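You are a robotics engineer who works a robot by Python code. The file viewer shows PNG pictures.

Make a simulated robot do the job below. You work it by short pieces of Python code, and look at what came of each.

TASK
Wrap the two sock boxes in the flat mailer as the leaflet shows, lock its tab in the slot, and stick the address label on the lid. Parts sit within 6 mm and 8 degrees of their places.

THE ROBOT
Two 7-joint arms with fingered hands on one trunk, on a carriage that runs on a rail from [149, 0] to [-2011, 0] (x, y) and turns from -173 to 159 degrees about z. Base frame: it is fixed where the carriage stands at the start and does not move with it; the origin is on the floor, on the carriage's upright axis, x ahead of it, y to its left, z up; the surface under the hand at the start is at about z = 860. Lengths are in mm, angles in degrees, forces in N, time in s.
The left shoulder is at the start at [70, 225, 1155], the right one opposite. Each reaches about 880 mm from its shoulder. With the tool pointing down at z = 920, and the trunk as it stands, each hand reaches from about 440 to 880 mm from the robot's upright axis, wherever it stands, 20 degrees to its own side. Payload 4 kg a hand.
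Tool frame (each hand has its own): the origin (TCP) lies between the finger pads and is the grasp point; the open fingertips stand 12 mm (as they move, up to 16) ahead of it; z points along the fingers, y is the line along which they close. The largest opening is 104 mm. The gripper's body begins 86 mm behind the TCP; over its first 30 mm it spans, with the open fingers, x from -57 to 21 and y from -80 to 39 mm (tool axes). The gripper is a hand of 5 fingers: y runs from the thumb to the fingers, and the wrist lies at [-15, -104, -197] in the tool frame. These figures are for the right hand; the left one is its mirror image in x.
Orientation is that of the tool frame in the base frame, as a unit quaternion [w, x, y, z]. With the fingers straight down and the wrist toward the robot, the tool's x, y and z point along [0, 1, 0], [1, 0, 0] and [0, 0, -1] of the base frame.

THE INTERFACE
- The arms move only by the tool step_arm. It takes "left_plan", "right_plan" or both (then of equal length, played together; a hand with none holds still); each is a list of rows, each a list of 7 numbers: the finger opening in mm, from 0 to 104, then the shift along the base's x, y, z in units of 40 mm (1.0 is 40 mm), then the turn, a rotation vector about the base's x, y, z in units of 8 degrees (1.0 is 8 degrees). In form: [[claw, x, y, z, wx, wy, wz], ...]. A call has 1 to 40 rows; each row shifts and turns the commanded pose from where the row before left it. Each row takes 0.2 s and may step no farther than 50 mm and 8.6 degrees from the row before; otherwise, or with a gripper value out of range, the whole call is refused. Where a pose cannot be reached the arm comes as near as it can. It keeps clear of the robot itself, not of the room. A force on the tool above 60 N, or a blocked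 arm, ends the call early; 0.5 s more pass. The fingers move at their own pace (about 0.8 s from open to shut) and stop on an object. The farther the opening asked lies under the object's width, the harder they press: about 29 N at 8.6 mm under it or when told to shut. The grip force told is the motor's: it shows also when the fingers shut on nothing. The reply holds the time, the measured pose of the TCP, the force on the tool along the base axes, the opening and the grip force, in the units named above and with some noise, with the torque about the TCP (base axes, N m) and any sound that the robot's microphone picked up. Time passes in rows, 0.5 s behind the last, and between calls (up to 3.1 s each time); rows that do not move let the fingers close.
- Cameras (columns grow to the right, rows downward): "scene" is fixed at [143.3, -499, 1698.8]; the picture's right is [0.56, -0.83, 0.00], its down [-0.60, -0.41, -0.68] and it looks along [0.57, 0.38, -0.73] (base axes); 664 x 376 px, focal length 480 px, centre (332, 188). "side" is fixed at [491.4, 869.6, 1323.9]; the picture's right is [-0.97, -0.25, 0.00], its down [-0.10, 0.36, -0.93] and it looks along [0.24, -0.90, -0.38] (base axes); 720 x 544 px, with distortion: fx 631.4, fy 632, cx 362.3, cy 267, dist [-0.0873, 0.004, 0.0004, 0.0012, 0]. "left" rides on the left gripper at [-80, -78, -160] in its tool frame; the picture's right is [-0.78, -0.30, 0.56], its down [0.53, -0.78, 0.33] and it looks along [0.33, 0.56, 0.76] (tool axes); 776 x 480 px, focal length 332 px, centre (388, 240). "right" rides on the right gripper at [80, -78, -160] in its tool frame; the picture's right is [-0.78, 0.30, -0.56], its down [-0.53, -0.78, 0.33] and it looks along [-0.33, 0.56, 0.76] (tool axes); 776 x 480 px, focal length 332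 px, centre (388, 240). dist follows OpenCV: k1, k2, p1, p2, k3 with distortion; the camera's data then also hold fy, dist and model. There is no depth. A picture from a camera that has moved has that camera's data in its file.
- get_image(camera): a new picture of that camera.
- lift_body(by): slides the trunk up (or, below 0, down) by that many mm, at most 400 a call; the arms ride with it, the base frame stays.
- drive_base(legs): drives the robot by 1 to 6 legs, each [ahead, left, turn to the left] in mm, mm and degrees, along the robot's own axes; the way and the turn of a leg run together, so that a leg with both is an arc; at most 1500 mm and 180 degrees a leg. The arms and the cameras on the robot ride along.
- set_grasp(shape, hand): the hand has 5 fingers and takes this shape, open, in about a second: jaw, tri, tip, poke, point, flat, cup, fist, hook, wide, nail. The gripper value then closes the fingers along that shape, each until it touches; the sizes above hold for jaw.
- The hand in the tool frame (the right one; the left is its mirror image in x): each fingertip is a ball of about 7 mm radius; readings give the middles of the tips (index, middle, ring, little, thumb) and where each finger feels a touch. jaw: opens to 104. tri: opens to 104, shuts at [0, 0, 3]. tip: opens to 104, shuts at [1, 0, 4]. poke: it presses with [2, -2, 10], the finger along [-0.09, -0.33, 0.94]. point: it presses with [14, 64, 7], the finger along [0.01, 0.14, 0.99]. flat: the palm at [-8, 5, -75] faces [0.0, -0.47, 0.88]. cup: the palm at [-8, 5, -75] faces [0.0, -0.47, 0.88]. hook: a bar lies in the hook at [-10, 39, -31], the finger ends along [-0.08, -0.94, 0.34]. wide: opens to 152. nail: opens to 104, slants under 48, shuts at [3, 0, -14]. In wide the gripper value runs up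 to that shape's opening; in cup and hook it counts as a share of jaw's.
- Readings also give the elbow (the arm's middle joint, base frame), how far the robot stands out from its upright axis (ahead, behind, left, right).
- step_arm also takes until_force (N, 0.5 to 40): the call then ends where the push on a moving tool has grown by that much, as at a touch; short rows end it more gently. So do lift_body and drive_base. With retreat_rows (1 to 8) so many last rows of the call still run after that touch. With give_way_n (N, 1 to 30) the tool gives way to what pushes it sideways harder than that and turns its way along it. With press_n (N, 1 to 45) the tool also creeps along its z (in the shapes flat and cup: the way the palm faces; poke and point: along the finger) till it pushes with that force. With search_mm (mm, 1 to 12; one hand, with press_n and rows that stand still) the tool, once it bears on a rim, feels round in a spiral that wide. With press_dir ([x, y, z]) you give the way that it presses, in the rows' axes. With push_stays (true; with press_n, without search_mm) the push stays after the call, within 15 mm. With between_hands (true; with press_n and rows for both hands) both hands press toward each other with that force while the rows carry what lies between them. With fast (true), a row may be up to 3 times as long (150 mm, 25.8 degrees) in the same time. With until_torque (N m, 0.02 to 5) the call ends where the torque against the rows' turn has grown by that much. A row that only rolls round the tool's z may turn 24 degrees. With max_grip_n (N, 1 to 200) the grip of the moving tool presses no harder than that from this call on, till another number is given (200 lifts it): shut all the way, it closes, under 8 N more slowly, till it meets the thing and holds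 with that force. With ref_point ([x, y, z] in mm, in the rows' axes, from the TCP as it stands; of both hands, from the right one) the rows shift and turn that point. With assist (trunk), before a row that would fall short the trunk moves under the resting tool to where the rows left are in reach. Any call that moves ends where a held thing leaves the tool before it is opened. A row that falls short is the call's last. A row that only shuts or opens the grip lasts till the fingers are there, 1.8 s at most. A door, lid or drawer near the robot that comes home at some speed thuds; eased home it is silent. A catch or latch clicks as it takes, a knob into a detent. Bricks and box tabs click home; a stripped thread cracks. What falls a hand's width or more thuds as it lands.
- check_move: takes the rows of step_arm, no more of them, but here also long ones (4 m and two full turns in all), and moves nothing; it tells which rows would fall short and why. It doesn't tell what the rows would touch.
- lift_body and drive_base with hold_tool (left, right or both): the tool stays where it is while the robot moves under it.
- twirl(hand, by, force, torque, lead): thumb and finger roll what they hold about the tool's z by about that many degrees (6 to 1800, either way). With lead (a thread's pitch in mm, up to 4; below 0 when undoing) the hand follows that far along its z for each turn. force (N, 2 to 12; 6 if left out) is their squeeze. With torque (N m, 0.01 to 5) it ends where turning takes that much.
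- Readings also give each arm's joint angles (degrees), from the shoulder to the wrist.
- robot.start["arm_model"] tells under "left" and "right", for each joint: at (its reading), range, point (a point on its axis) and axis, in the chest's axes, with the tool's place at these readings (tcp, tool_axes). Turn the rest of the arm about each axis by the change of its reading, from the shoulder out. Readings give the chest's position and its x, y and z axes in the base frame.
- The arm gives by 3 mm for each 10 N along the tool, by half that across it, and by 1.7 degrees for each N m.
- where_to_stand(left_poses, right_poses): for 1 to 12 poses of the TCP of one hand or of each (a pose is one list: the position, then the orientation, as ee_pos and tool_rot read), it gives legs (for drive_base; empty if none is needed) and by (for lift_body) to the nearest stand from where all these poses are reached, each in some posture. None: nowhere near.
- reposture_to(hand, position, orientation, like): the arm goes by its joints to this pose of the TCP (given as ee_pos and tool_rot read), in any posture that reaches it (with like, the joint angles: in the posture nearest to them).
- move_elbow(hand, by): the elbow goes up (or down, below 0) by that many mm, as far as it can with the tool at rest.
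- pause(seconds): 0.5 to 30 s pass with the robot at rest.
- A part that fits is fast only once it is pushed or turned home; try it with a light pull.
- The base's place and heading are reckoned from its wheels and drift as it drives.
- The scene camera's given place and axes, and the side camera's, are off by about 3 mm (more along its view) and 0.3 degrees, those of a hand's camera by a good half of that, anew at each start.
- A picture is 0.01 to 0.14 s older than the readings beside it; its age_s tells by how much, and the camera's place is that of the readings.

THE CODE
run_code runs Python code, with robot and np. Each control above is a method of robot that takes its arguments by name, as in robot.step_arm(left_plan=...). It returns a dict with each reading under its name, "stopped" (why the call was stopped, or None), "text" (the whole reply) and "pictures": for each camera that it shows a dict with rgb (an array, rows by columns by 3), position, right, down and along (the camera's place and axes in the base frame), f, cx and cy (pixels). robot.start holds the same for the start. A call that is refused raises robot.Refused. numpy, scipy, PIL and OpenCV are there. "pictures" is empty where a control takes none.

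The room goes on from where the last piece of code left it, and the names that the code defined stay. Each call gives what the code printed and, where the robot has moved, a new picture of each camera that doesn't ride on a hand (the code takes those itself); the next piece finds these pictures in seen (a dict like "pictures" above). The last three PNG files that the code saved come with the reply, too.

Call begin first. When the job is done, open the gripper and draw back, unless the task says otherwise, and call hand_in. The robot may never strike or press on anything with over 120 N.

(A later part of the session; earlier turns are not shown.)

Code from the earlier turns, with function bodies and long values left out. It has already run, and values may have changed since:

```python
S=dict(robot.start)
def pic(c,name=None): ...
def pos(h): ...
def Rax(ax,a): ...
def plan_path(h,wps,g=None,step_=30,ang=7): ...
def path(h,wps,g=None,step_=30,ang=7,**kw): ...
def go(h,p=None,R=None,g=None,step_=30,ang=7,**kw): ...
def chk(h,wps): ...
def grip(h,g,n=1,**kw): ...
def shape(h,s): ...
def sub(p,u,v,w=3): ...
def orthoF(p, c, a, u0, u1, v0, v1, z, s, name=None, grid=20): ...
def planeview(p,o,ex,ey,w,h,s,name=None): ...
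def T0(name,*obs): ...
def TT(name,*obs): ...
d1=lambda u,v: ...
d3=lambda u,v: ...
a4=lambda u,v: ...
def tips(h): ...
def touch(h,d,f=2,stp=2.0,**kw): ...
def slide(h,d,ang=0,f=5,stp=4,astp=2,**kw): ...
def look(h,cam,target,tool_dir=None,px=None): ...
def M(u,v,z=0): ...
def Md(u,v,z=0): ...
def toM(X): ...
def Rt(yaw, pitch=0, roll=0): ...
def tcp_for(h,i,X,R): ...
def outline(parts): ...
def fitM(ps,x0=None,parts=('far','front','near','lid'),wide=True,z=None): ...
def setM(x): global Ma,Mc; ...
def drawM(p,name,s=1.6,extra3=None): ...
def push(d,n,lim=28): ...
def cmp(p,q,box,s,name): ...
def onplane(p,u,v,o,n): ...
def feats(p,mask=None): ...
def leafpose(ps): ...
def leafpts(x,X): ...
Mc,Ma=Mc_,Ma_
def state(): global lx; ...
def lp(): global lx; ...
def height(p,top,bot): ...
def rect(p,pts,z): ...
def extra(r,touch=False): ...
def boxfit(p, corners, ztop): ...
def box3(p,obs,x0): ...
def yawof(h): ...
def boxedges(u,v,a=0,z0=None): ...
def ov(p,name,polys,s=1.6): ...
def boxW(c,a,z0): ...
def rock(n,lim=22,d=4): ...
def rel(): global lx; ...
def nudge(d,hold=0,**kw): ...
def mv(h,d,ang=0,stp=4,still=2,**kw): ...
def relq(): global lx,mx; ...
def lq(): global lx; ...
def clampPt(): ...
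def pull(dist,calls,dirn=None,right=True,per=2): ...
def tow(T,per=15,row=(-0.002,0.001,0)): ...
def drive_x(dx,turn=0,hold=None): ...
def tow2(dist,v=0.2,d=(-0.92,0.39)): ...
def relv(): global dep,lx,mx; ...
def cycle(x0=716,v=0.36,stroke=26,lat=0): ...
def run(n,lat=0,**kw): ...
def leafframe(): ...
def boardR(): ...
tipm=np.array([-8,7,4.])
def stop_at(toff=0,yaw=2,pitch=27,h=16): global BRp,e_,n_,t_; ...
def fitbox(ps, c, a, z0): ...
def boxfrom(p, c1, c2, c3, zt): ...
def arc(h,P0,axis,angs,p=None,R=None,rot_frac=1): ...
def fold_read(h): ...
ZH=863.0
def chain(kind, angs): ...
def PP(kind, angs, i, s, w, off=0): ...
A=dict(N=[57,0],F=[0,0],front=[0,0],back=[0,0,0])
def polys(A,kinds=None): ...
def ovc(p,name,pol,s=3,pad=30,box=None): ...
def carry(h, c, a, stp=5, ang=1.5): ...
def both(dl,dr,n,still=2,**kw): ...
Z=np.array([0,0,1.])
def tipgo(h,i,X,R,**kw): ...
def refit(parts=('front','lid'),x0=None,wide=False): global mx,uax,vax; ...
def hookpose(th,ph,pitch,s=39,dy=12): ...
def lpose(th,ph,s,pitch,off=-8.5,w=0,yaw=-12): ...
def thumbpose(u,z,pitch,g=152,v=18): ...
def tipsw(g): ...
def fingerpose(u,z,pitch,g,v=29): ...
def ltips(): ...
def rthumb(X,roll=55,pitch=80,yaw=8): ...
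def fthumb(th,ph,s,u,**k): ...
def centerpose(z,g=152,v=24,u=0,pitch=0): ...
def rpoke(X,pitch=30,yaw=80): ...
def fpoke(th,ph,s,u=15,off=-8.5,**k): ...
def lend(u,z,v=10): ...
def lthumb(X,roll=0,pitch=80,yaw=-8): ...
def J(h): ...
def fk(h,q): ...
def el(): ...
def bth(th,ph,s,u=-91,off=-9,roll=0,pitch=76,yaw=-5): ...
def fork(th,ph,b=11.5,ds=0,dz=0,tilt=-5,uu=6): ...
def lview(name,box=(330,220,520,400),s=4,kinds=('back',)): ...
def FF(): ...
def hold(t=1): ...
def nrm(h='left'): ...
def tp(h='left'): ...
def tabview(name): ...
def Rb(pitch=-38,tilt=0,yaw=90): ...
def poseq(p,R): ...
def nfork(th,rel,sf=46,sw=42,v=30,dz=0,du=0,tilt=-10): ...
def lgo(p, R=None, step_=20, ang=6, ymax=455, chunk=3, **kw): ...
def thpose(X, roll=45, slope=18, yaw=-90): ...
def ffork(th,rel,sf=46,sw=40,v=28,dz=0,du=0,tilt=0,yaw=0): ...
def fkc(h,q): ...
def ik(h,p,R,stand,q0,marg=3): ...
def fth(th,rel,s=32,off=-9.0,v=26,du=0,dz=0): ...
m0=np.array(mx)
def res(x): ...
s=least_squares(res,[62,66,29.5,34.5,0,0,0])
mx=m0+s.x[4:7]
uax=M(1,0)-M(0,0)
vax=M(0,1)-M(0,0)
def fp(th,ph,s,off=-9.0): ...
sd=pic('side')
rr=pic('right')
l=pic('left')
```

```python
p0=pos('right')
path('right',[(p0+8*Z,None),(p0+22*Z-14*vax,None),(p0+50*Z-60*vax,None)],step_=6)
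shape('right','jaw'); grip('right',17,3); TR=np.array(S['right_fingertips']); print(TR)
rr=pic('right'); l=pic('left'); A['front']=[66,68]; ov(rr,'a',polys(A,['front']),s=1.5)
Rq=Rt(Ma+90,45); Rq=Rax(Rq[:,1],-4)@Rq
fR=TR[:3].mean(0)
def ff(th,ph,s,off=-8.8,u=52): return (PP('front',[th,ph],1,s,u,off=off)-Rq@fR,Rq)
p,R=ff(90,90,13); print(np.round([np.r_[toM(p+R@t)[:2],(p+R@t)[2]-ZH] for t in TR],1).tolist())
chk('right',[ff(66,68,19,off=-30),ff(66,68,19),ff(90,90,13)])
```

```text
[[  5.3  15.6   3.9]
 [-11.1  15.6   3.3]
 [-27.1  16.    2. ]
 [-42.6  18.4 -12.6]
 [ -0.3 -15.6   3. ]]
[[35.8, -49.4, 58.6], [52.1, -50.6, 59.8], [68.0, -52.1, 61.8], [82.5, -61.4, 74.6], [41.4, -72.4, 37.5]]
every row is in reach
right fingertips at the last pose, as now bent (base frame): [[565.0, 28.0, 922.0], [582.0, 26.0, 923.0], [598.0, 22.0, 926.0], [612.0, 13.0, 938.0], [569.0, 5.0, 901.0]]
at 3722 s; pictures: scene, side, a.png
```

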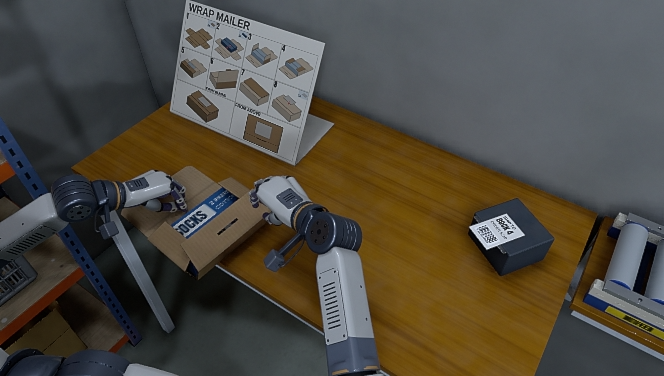

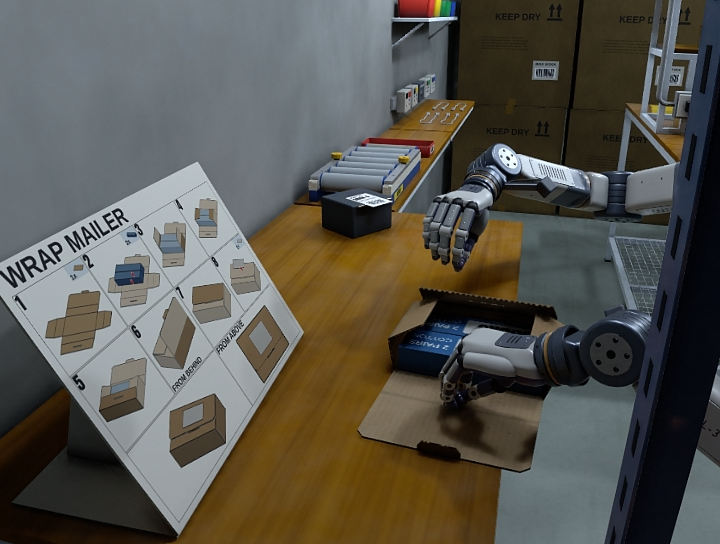

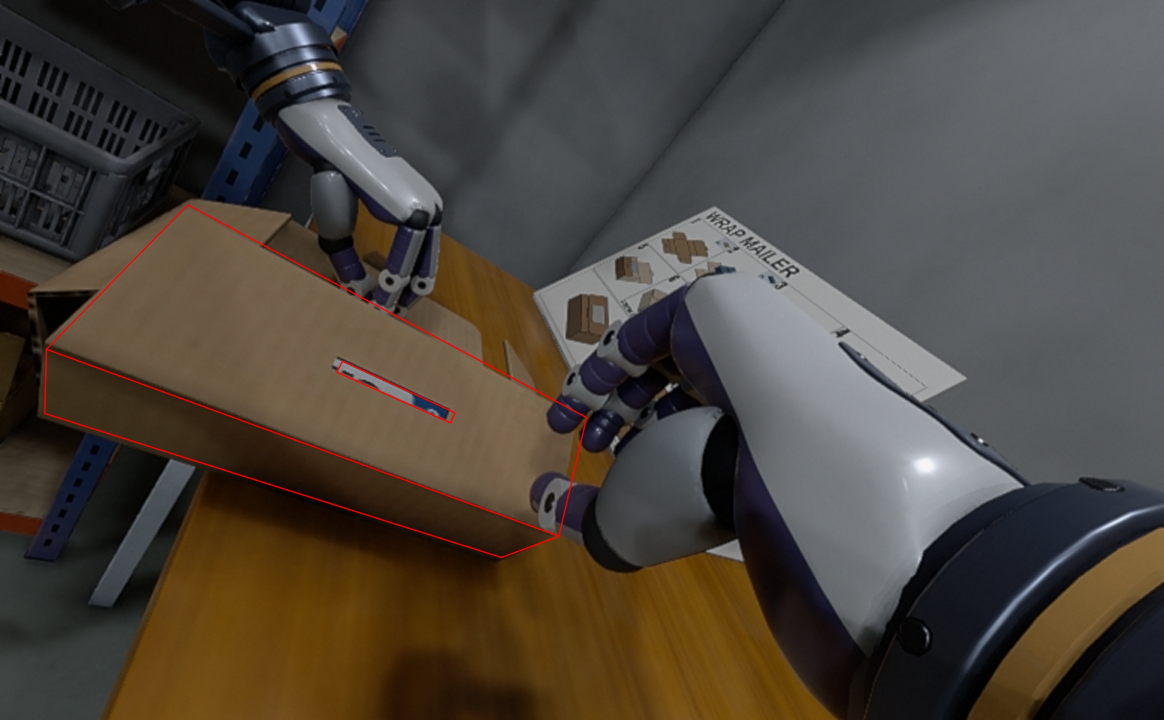

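```python
Rq=Rt(Ma+90,45); Rq=Rax(Rq[:,1],4)@Rq
p,R=ff(90,90,13); print(np.round([np.r_[toM(p+R@t)[:2],(p+R@t)[2]-ZH] for t in TR],1).tolist())
path('right',[ff(66,68,20,off=-28,u=50),ff(66,68,20,off=-12,u=50)],step_=10); el()
for a in [(66,68,20),(70,77,18),(76,85,16),(83,89,14.5),(89,89,13.5)]:
    go('right',*ff(*a,u=50),step_=2); hold(.5)
tp('right'); print([t is not None for t in S['right_touch']])
A.update(front=[90,89],N=[82,95],F=[88,90])
sd=pic('side'); ovc(sd,'a',polys(A,['front','F','N']),s=5,box=(350,250,580,400))
rr=pic('right'); ov(rr,'b',polys(A,['front']),s=1.5); l=pic('left'); ov(l,'c',polys(A,['front','N','F']),s=1.5)
```

```text
[[35.7, -51.0, 60.2], [52.1, -50.6, 59.8], [68.2, -50.5, 60.2], [84.6, -58.3, 71.5], [41.4, -73.4, 38.5]]
elbows [107.7, 397.9, 907.8] [305.7, -389.1, 925.4] JL [51.2, 7.3, -57.9, 90.7, 37.3, -49.8, 11.9] JR [-7.7, 56.1, 18.2, 100.5, 130.0, -58.9, -66.4]
FL [0.09, 0.86, 13.43] FR [-0.15, -0.03, -0.19] touch [False, True, False, False, False]
FL [0.33, 1.76, 13.01] FR [0.07, -4.49, 3.08] touch [False, True, False, False, False]
FL [0.81, 0.82, 12.73] FR [0.77, -2.93, 5.54] touch [False, True, False, False, False]
FL [0.7, 1.46, 12.76] FR [0.57, -1.7, 6.17] touch [False, True, False, False, False]
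FL [0.87, 3.09, 12.79] FR [0.96, -1.8, 7.32] touch [False, True, False, False, False]
[[33.1, -52.4, 923.4], [49.3, -51.7, 922.9], [65.5, -52.0, 923.6], [81.9, -59.9, 934.8], [38.7, -74.8, 901.7]] 16.2 0.1
[False, True, False, False, False]
at 3732 s; pictures: scene, side, a.png, b.png, c.png
```

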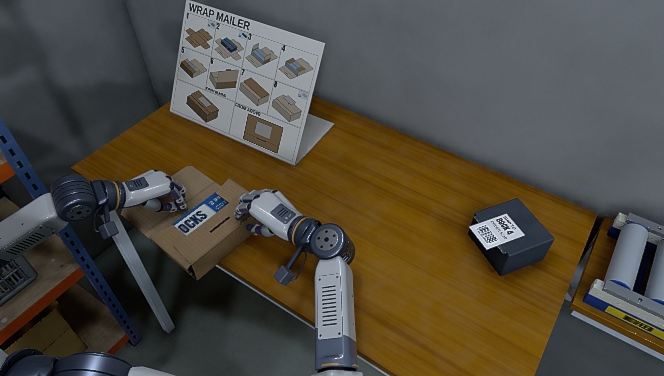

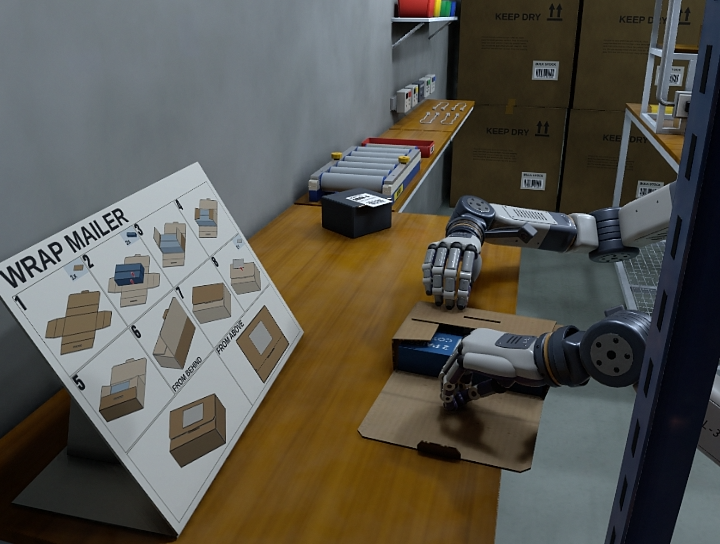

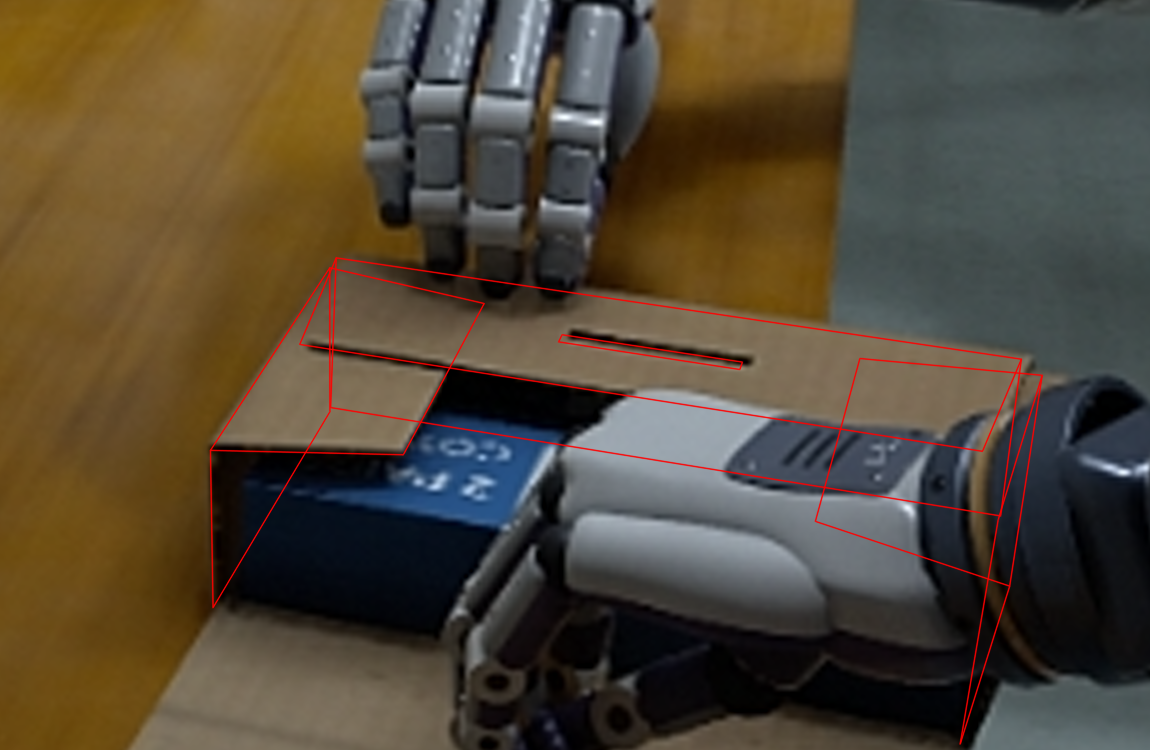

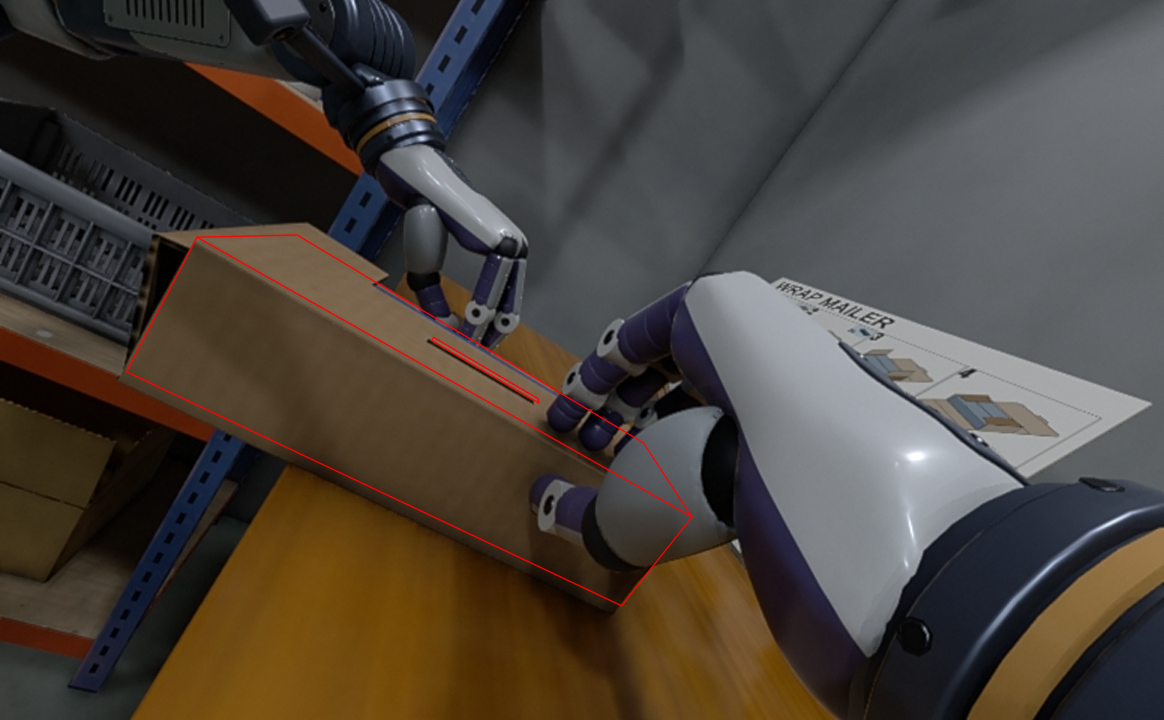

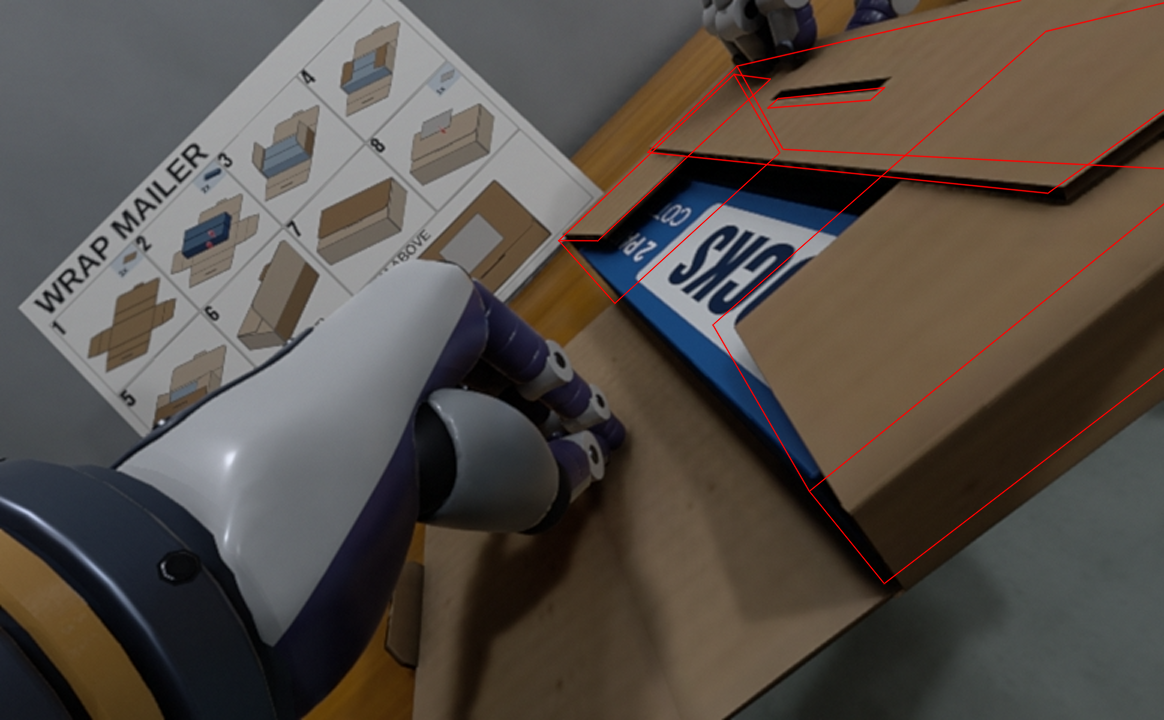

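```python
mv('right',-1.5*Z+1.0*vax,stp=1,still=3)
lgo(pos('left')+[0,0,30],step_=10)
Rl=Rt(Ma-5,36)
def lend2(u,z,v): return (M(u,v,ZH+z)-Rl@tipm,Rl)
lgo([(M(-70,100,ZH+95),Rt(Ma-8,30)),lend2(-145,85,50),lend2(-140,38,-5)],step_=18)
l=pic('left'); ov(l,'a',polys(A,['front','N']),s=1.3); tp()
```

```text
[568.4  11.4 914.9] [-0.41, -2.73, 9.66] [0.18, -0.19, -0.05]
elbows [114.2, 399.8, 916.8] [315.8, -372.1, 916.3] JL [53.4, 6.9, -57.0, 91.1, 39.0, -52.8, 12.3] JR [-2.9, 54.7, 12.0, 100.5, 127.2, -55.7, -66.0]
elbows [28.3, 354.4, 821.3] [317.1, -375.4, 920.7] JL [30.4, 8.6, -65.5, 127.4, -5.7, -67.2, 36.6] JR [-3.1, 55.6, 11.5, 100.6, 128.2, -54.9, -66.4]
[[-139.4, -1.3, 899.1], [-142.7, 14.8, 899.7], [-140.3, 30.5, 903.3], [-144.5, 47.4, 914.5], [-145.4, 4.7, 903.2]] 0.0 25.1
at 3743 s; pictures: scene, side, a.png
```

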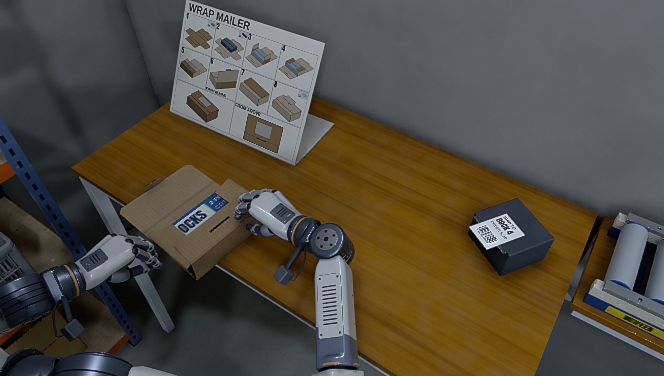

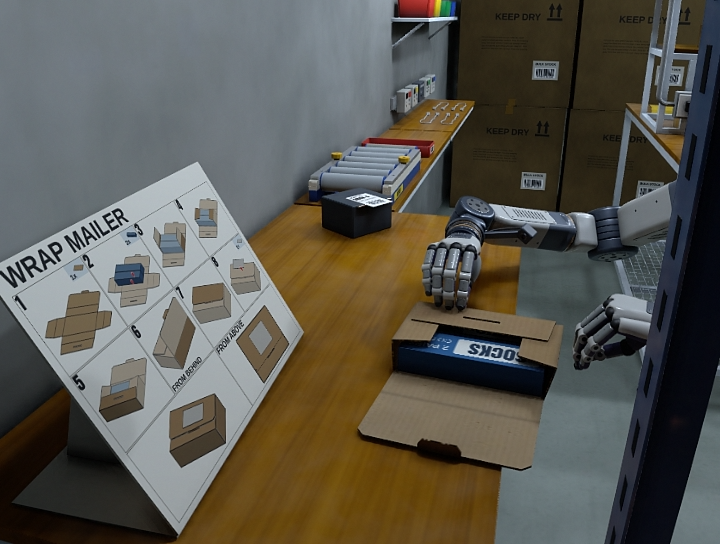

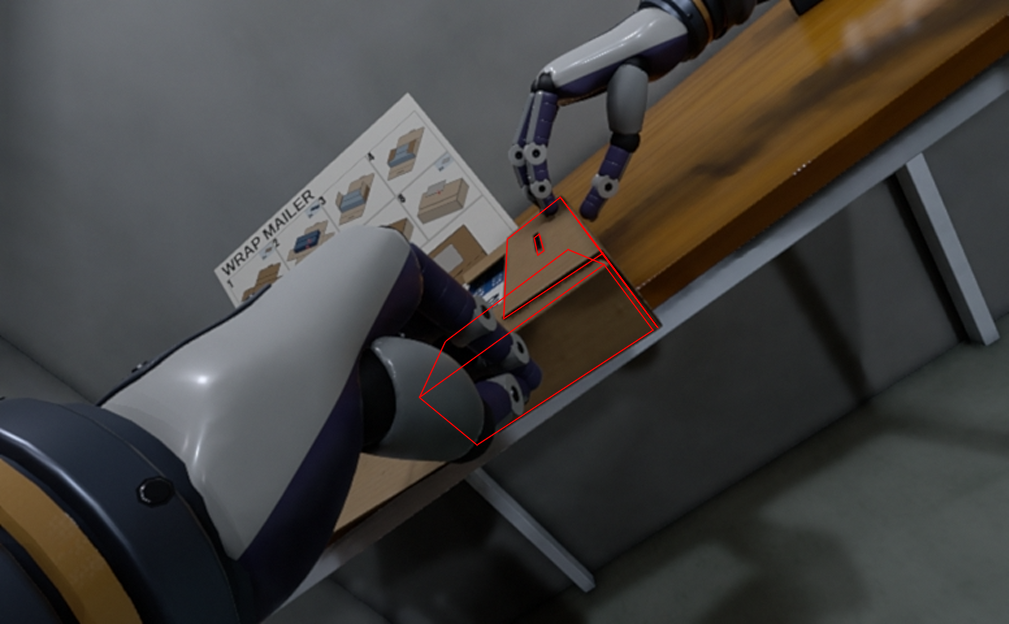

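```python
mv('left',14*uax-20*vax-3*Z,stp=5)
for d in (6,4,4,2): mv('left',d*uax,stp=1.5,still=3); print('   R',S['right_wrist_force'])
tp(); A['N']=[90,90]
sd=pic('side'); ovc(sd,'a',polys(A,['front','F','N']),s=5,box=(370,280,600,420))
rr=pic('right'); ov(rr,'b',polys(A,['front','N']),s=1.5)
```

```text
[403.2  73.2 897.5] [0.17, -0.18, 0.1] [0.01, 0.01, -0.02]
[407.7  75.1 897.9] [-0.68, 0.09, 0.33] [0.02, -0.01, 0.03]
   R [-0.5, -0.9, 11.4]
[410.2  73.  898.3] [-2.22, 0.34, 0.16] [0.01, -0.02, 0.02]
   R [1.3, -1.6, 11.1]
[415.9  73.1 897.7] [-1.54, -0.02, 0.39] [0.02, 0.0, 0.04]
   R [-0.1, -1.1, 10.1]
[416.8  73.6 899. ] [-2.31, 0.48, 0.45] [0.01, -0.04, 0.02]
   R [0.6, -3.1, 10.7]
[[-111.7, -22.4, 896.8], [-116.3, -5.7, 896.9], [-112.6, 9.4, 901.0], [-116.9, 26.3, 912.2], [-117.7, -16.3, 900.9]] 0.0 24.8
at 3751 s; pictures: scene, side, a.png, b.png
```

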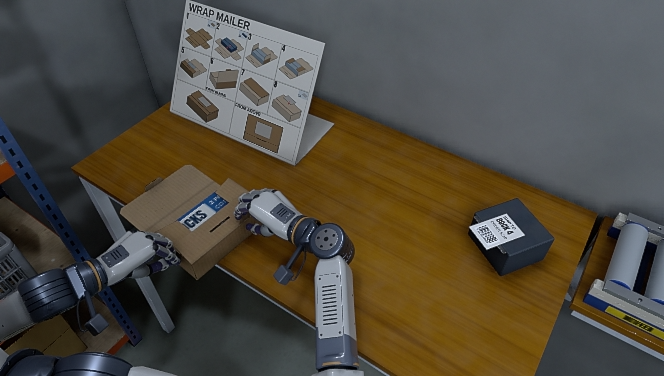

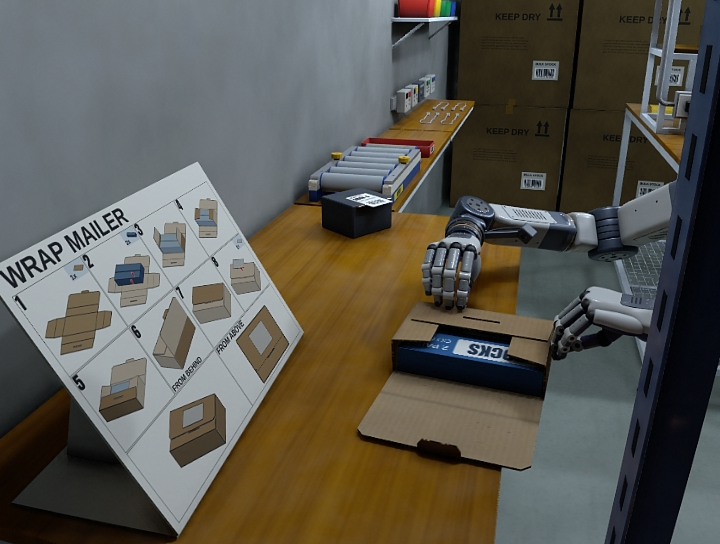

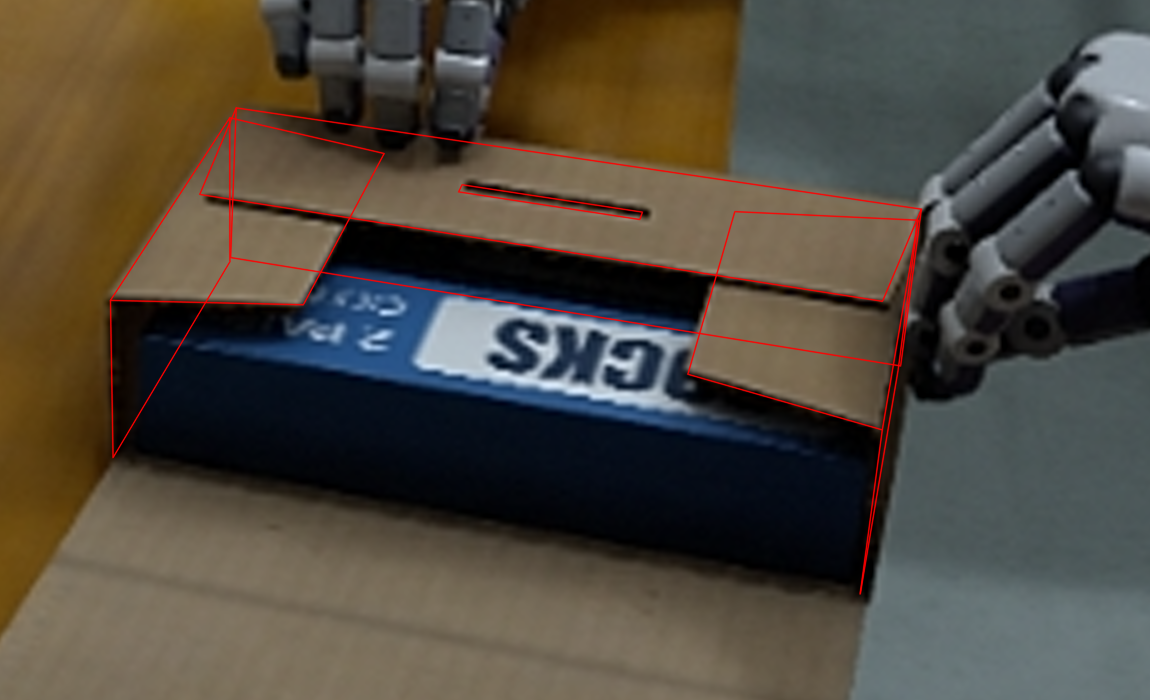

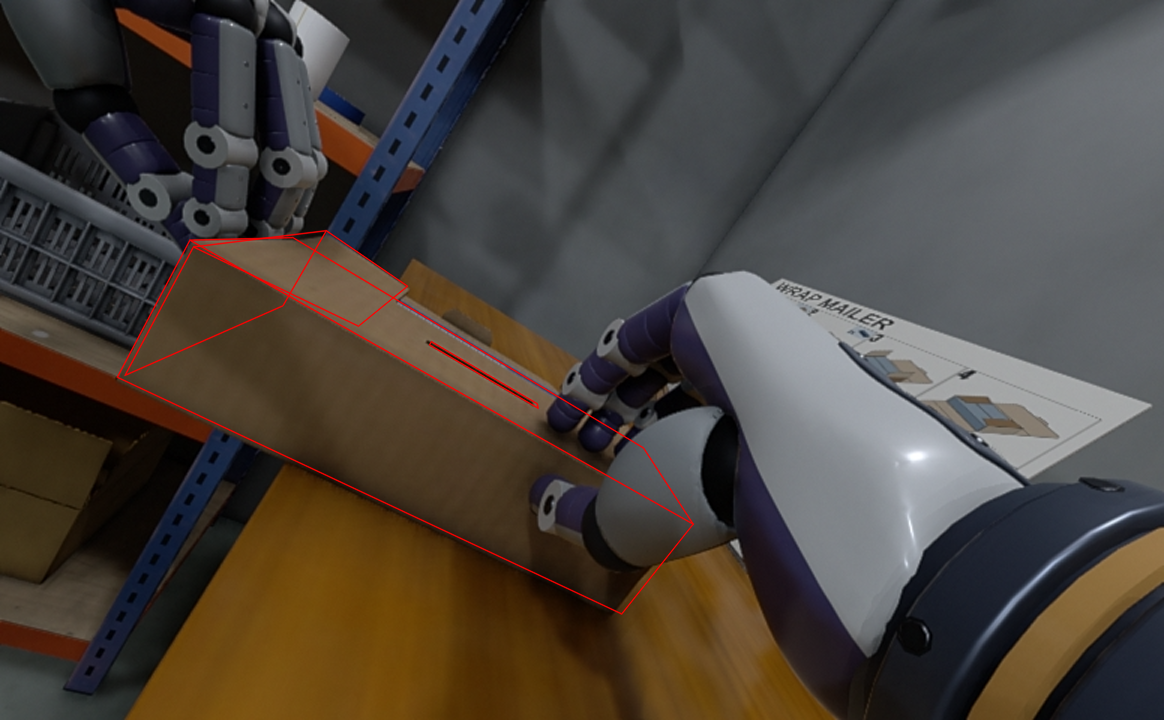

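```python
hold(25); mv('left',-25*uax,stp=5); hold(1)
sd=pic('side'); ovc(sd,'a',polys(A,['front','F','N']),s=5,box=(370,280,600,420))
W=[bth(0,0,62,u=-140,off=-20,roll=20,pitch=70,yaw=-5)]
W2=[bth(0,0,62,off=-16,roll=20),bth(20,2,62,roll=30),bth(45,6,62,roll=45),bth(70,8,62,roll=55),bth(88,12,62,roll=60)]
chk('left',W+W2)
st=(S['chest position'][0],S['robot x, y, heading'][2],S['chest position'][2]); q=np.array(J('left'))
for w in W+W2:
    e,q,eb=ik('left',*w,st,q); print(e,q,eb)
```

```text
FL [-2.23, 0.5, 0.47] FR [0.75, -1.91, 11.05] touch [False, True, False, False, False]
[391.9  76.3 898.2] [-0.08, -0.03, 0.23] [0.0, 0.02, -0.03]
FL [-0.07, -0.11, 0.0] FR [-0.09, -1.85, 11.35] touch [False, True, False, False, False]
every row is in reach
left fingertips at the last pose, as now bent (base frame): [[464.0, 91.0, 1004.0], [464.0, 103.0, 1017.0], [463.0, 108.0, 1033.0], [454.0, 114.0, 1050.0], [459.0, 98.0, 1009.0]]
0.0 [ 17.  24. -45. 112. -19.  -1.  28.] [-89. 391. 813.]
0.0 [ 20.  17. -43. 101. -19.   9.  26.] [-48. 366. 805.]
0.0 [ 29.  22. -50. 108. -20.  -1.  25.] [-30. 411. 835.]
0.0 [ 43.  24. -63. 114. -18. -14.  19.] [  8. 453. 883.]
0.0 [ 52.  21. -72. 118. -15. -26.  12.] [ 52. 456. 915.]
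0.0 [ 55.  15. -76. 119. -15. -34.   8.] [ 83. 439. 922.]
at 3778 s; pictures: scene, side, a.png
```

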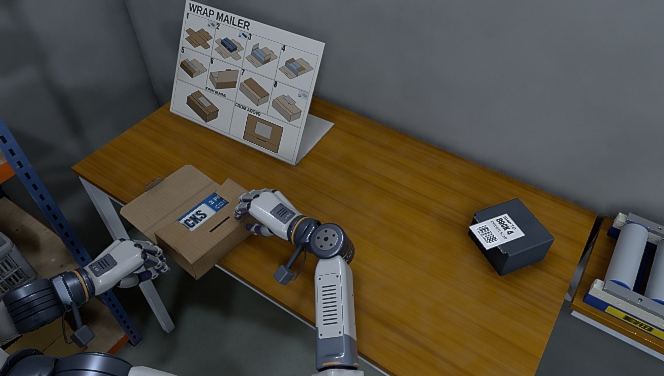

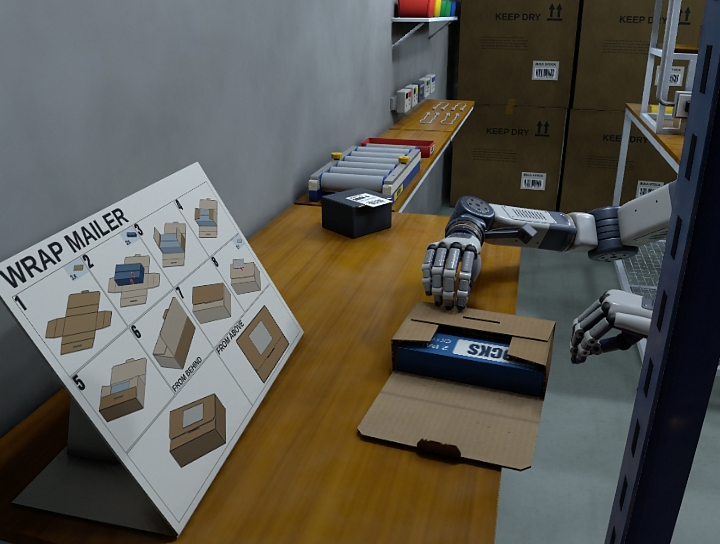

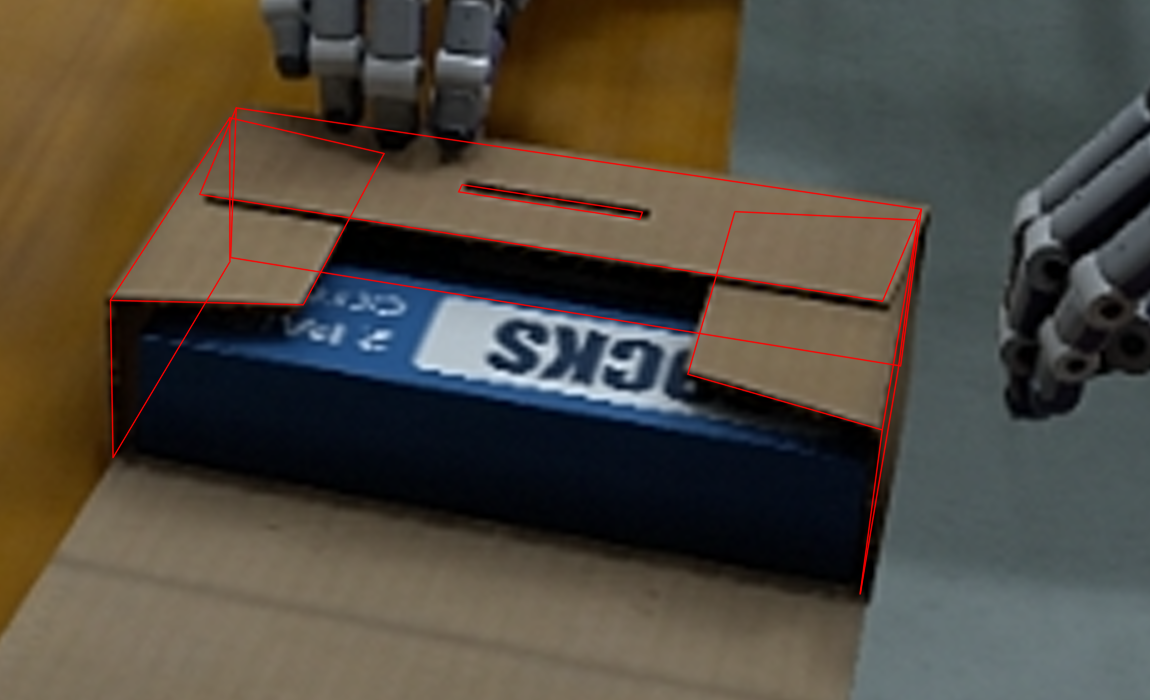

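```python
lgo(M(-150,110,905),Rax(uax,10)@Rt(Ma-5,60),step_=18)
lgo(*bth(0,0,72,u=-140,off=-20,roll=15,pitch=72,yaw=-5),step_=15)
grip('left',104,2); tp()
lgo(*bth(0,0,72,u=-92,off=-17,roll=15,pitch=76),step_=10); hold(.5)
for t,ph,ro in [(10,1,18),(20,3,22),(32,5,28),(42,7,34)]:
    lgo(*bth(t,ph,72,u=-91,roll=ro),step_=6,ang=3,chunk=6); hold(.5)
A['back']=[42,7,80]
sd=pic('side'); ovc(sd,'a',polys(A),s=4,box=(350,260,620,440))
rr=pic('right'); ov(rr,'b',polys(A,['front','back']),s=1.5)
```

```text
elbows [-85.7, 409.7, 818.5] [317.1, -375.4, 920.7] JL [20.3, 27.5, -55.2, 124.4, -24.6, -24.6, 44.5] JR [-3.0, 55.5, 11.4, 100.5, 128.1, -54.9, -66.5]
elbows [-93.5, 376.8, 803.5] [317.7, -373.9, 920.1] JL [14.1, 22.8, -39.7, 110.0, -32.0, 4.1, 44.9] JR [-3.0, 55.5, 11.4, 100.5, 128.1, -54.9, -66.5]
[[-103.0, 152.6, 948.8], [-100.2, 168.6, 954.0], [-102.0, 184.7, 959.5], [-119.2, 200.2, 967.3], [-140.2, 189.5, 844.0]] 96.7 0.1
elbows [-47.7, 350.5, 796.5] [317.7, -374.1, 920.6] JL [17.3, 14.6, -37.6, 100.2, -32.6, 11.2, 42.0] JR [-3.0, 55.5, 11.4, 100.5, 128.1, -54.9, -66.5]
FL [0.15, 0.21, 0.3] FR [0.77, -0.26, 11.52] touch [False, True, False, False, False]
elbows [-44.5, 377.5, 809.6] [317.7, -374.1, 920.6] JL [21.4, 17.5, -40.7, 103.9, -32.3, 6.5, 43.6] JR [-3.0, 55.5, 11.4, 100.5, 128.1, -54.9, -66.5]
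FL [-0.69, 0.16, -1.63] FR [0.52, -0.7, 11.21] touch [False, False, False, False, True]
elbows [-30.8, 409.1, 831.7] [315.6, -378.5, 923.0] JL [27.7, 21.3, -46.7, 107.3, -31.8, -0.1, 44.8] JR [-3.0, 55.5, 11.4, 100.6, 128.2, -54.9, -66.5]
FL [-0.08, 0.22, -2.05] FR [0.57, -1.44, 12.15] touch [False, False, False, False, True]
elbows [-13.8, 434.0, 854.9] [315.6, -378.5, 923.0] JL [34.3, 23.8, -53.2, 110.9, -31.4, -6.6, 43.5] JR [-3.1, 55.5, 11.6, 100.6, 128.2, -54.9, -66.5]
FL [-0.96, 1.21, -1.96] FR [0.4, -2.52, 12.26] touch [False, False, False, False, True]
  elbow 456.6 -> [-6.0, 405.4, 835.0]
elbows [-6.0, 405.4, 835.0] [316.2, -376.9, 919.7] JL [30.6, 18.4, -47.5, 113.7, 22.6, -11.3, -20.1] JR [-3.1, 55.5, 11.5, 100.5, 128.2, -54.9, -66.6]
FL [-0.22, 0.29, -1.41] FR [0.36, -1.11, 11.35] touch [False, False, False, False, True]
at 3804 s; pictures: scene, side, a.png, b.png
```

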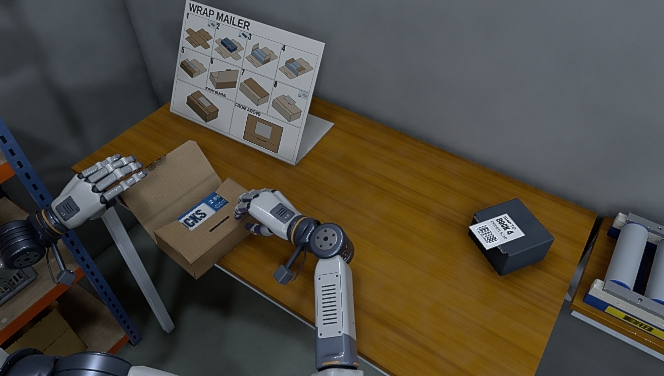

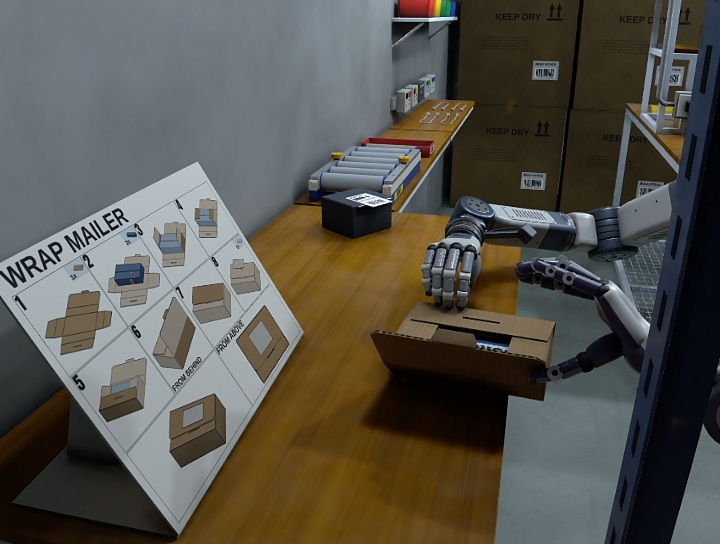

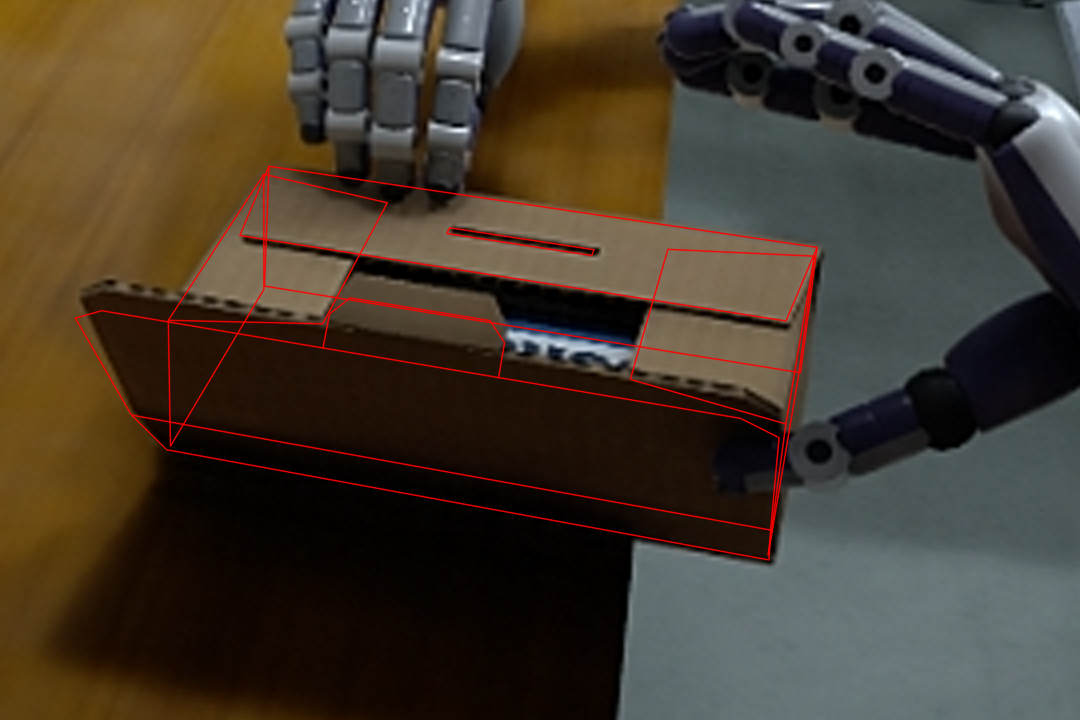

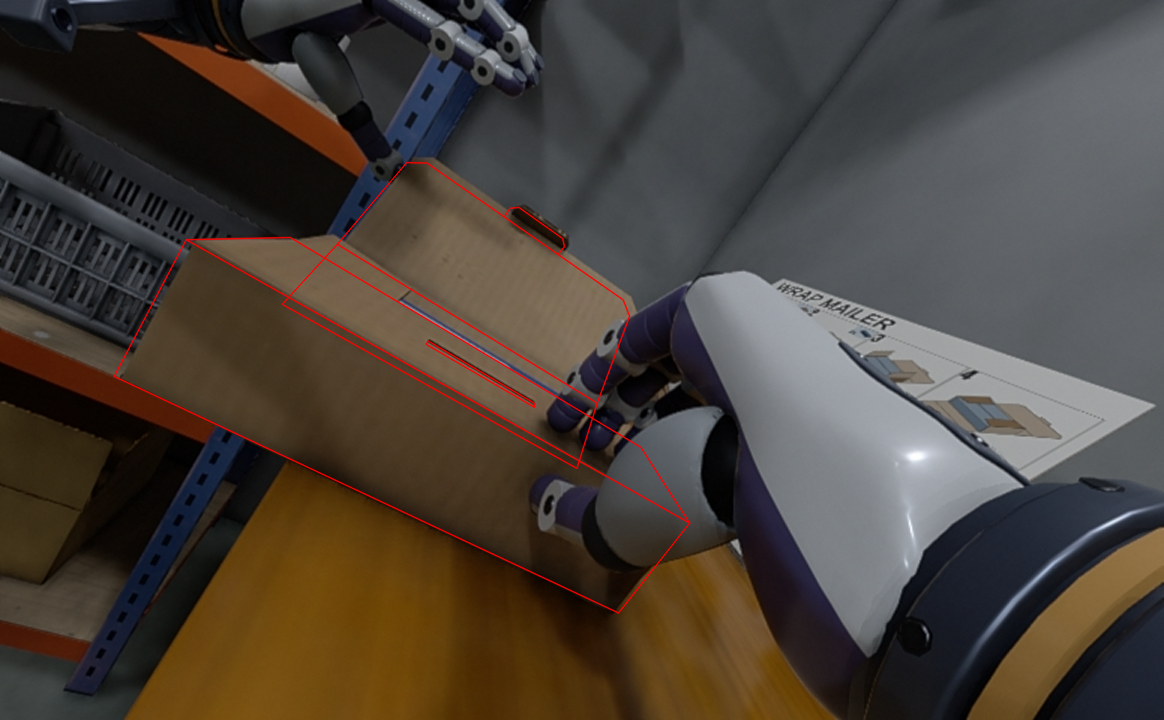

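```python
for t,ph,ro in [(52,8,40),(64,9,48),(76,10,56),(86,10,62)]:
    lgo(*bth(t,ph,72,u=-90,roll=ro),step_=6,ang=3,chunk=6); hold(.5)
A['back']=[88,12,80]
sd=pic('side'); ovc(sd,'a',polys(A,['back']),s=4,box=(350,230,620,440))
rr=pic('right'); ov(rr,'b',polys(A,['front','back']),s=1.5)
l=pic('left'); ov(l,'c',polys(A,['back','N']),s=1.5)
```

```text
elbows [10.3, 402.1, 840.5] [318.2, -374.8, 919.9] JL [33.3, 16.7, -49.5, 115.4, 19.7, -17.0, -22.1] JR [-3.0, 55.5, 11.4, 100.5, 128.2, -54.9, -66.5]
FL [-1.52, 1.23, -1.57] FR [0.32, 0.1, 12.46] touch [False, False, False, False, True]
elbows [31.9, 397.1, 843.6] [318.2, -374.8, 919.9] JL [35.4, 13.7, -52.4, 118.0, 15.2, -24.2, -25.2] JR [-3.0, 55.5, 11.4, 100.5, 128.1, -54.9, -66.5]
FL [-0.12, 1.29, -1.53] FR [0.68, -0.71, 11.88] touch [False, False, False, False, True]
elbows [44.5, 387.8, 848.4] [318.2, -374.8, 919.9] JL [37.5, 11.3, -56.3, 119.0, 11.2, -29.5, -28.6] JR [-2.9, 55.5, 11.3, 100.4, 128.1, -54.8, -66.5]
FL [-1.35, 1.66, -0.33] FR [1.51, -0.96, 10.89] touch [False, False, False, False, True]
elbows [58.8, 372.9, 853.1] [318.2, -374.8, 919.9] JL [38.7, 8.5, -59.6, 119.3, 8.0, -34.2, -31.0] JR [-3.0, 55.5, 11.3, 100.5, 128.1, -54.9, -66.5]
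FL [-0.5, 1.43, 0.03] FR [0.09, -0.35, 12.19] touch [False, False, False, False, True]
at 3818 s; pictures: scene, side, a.png, b.png, c.png
```

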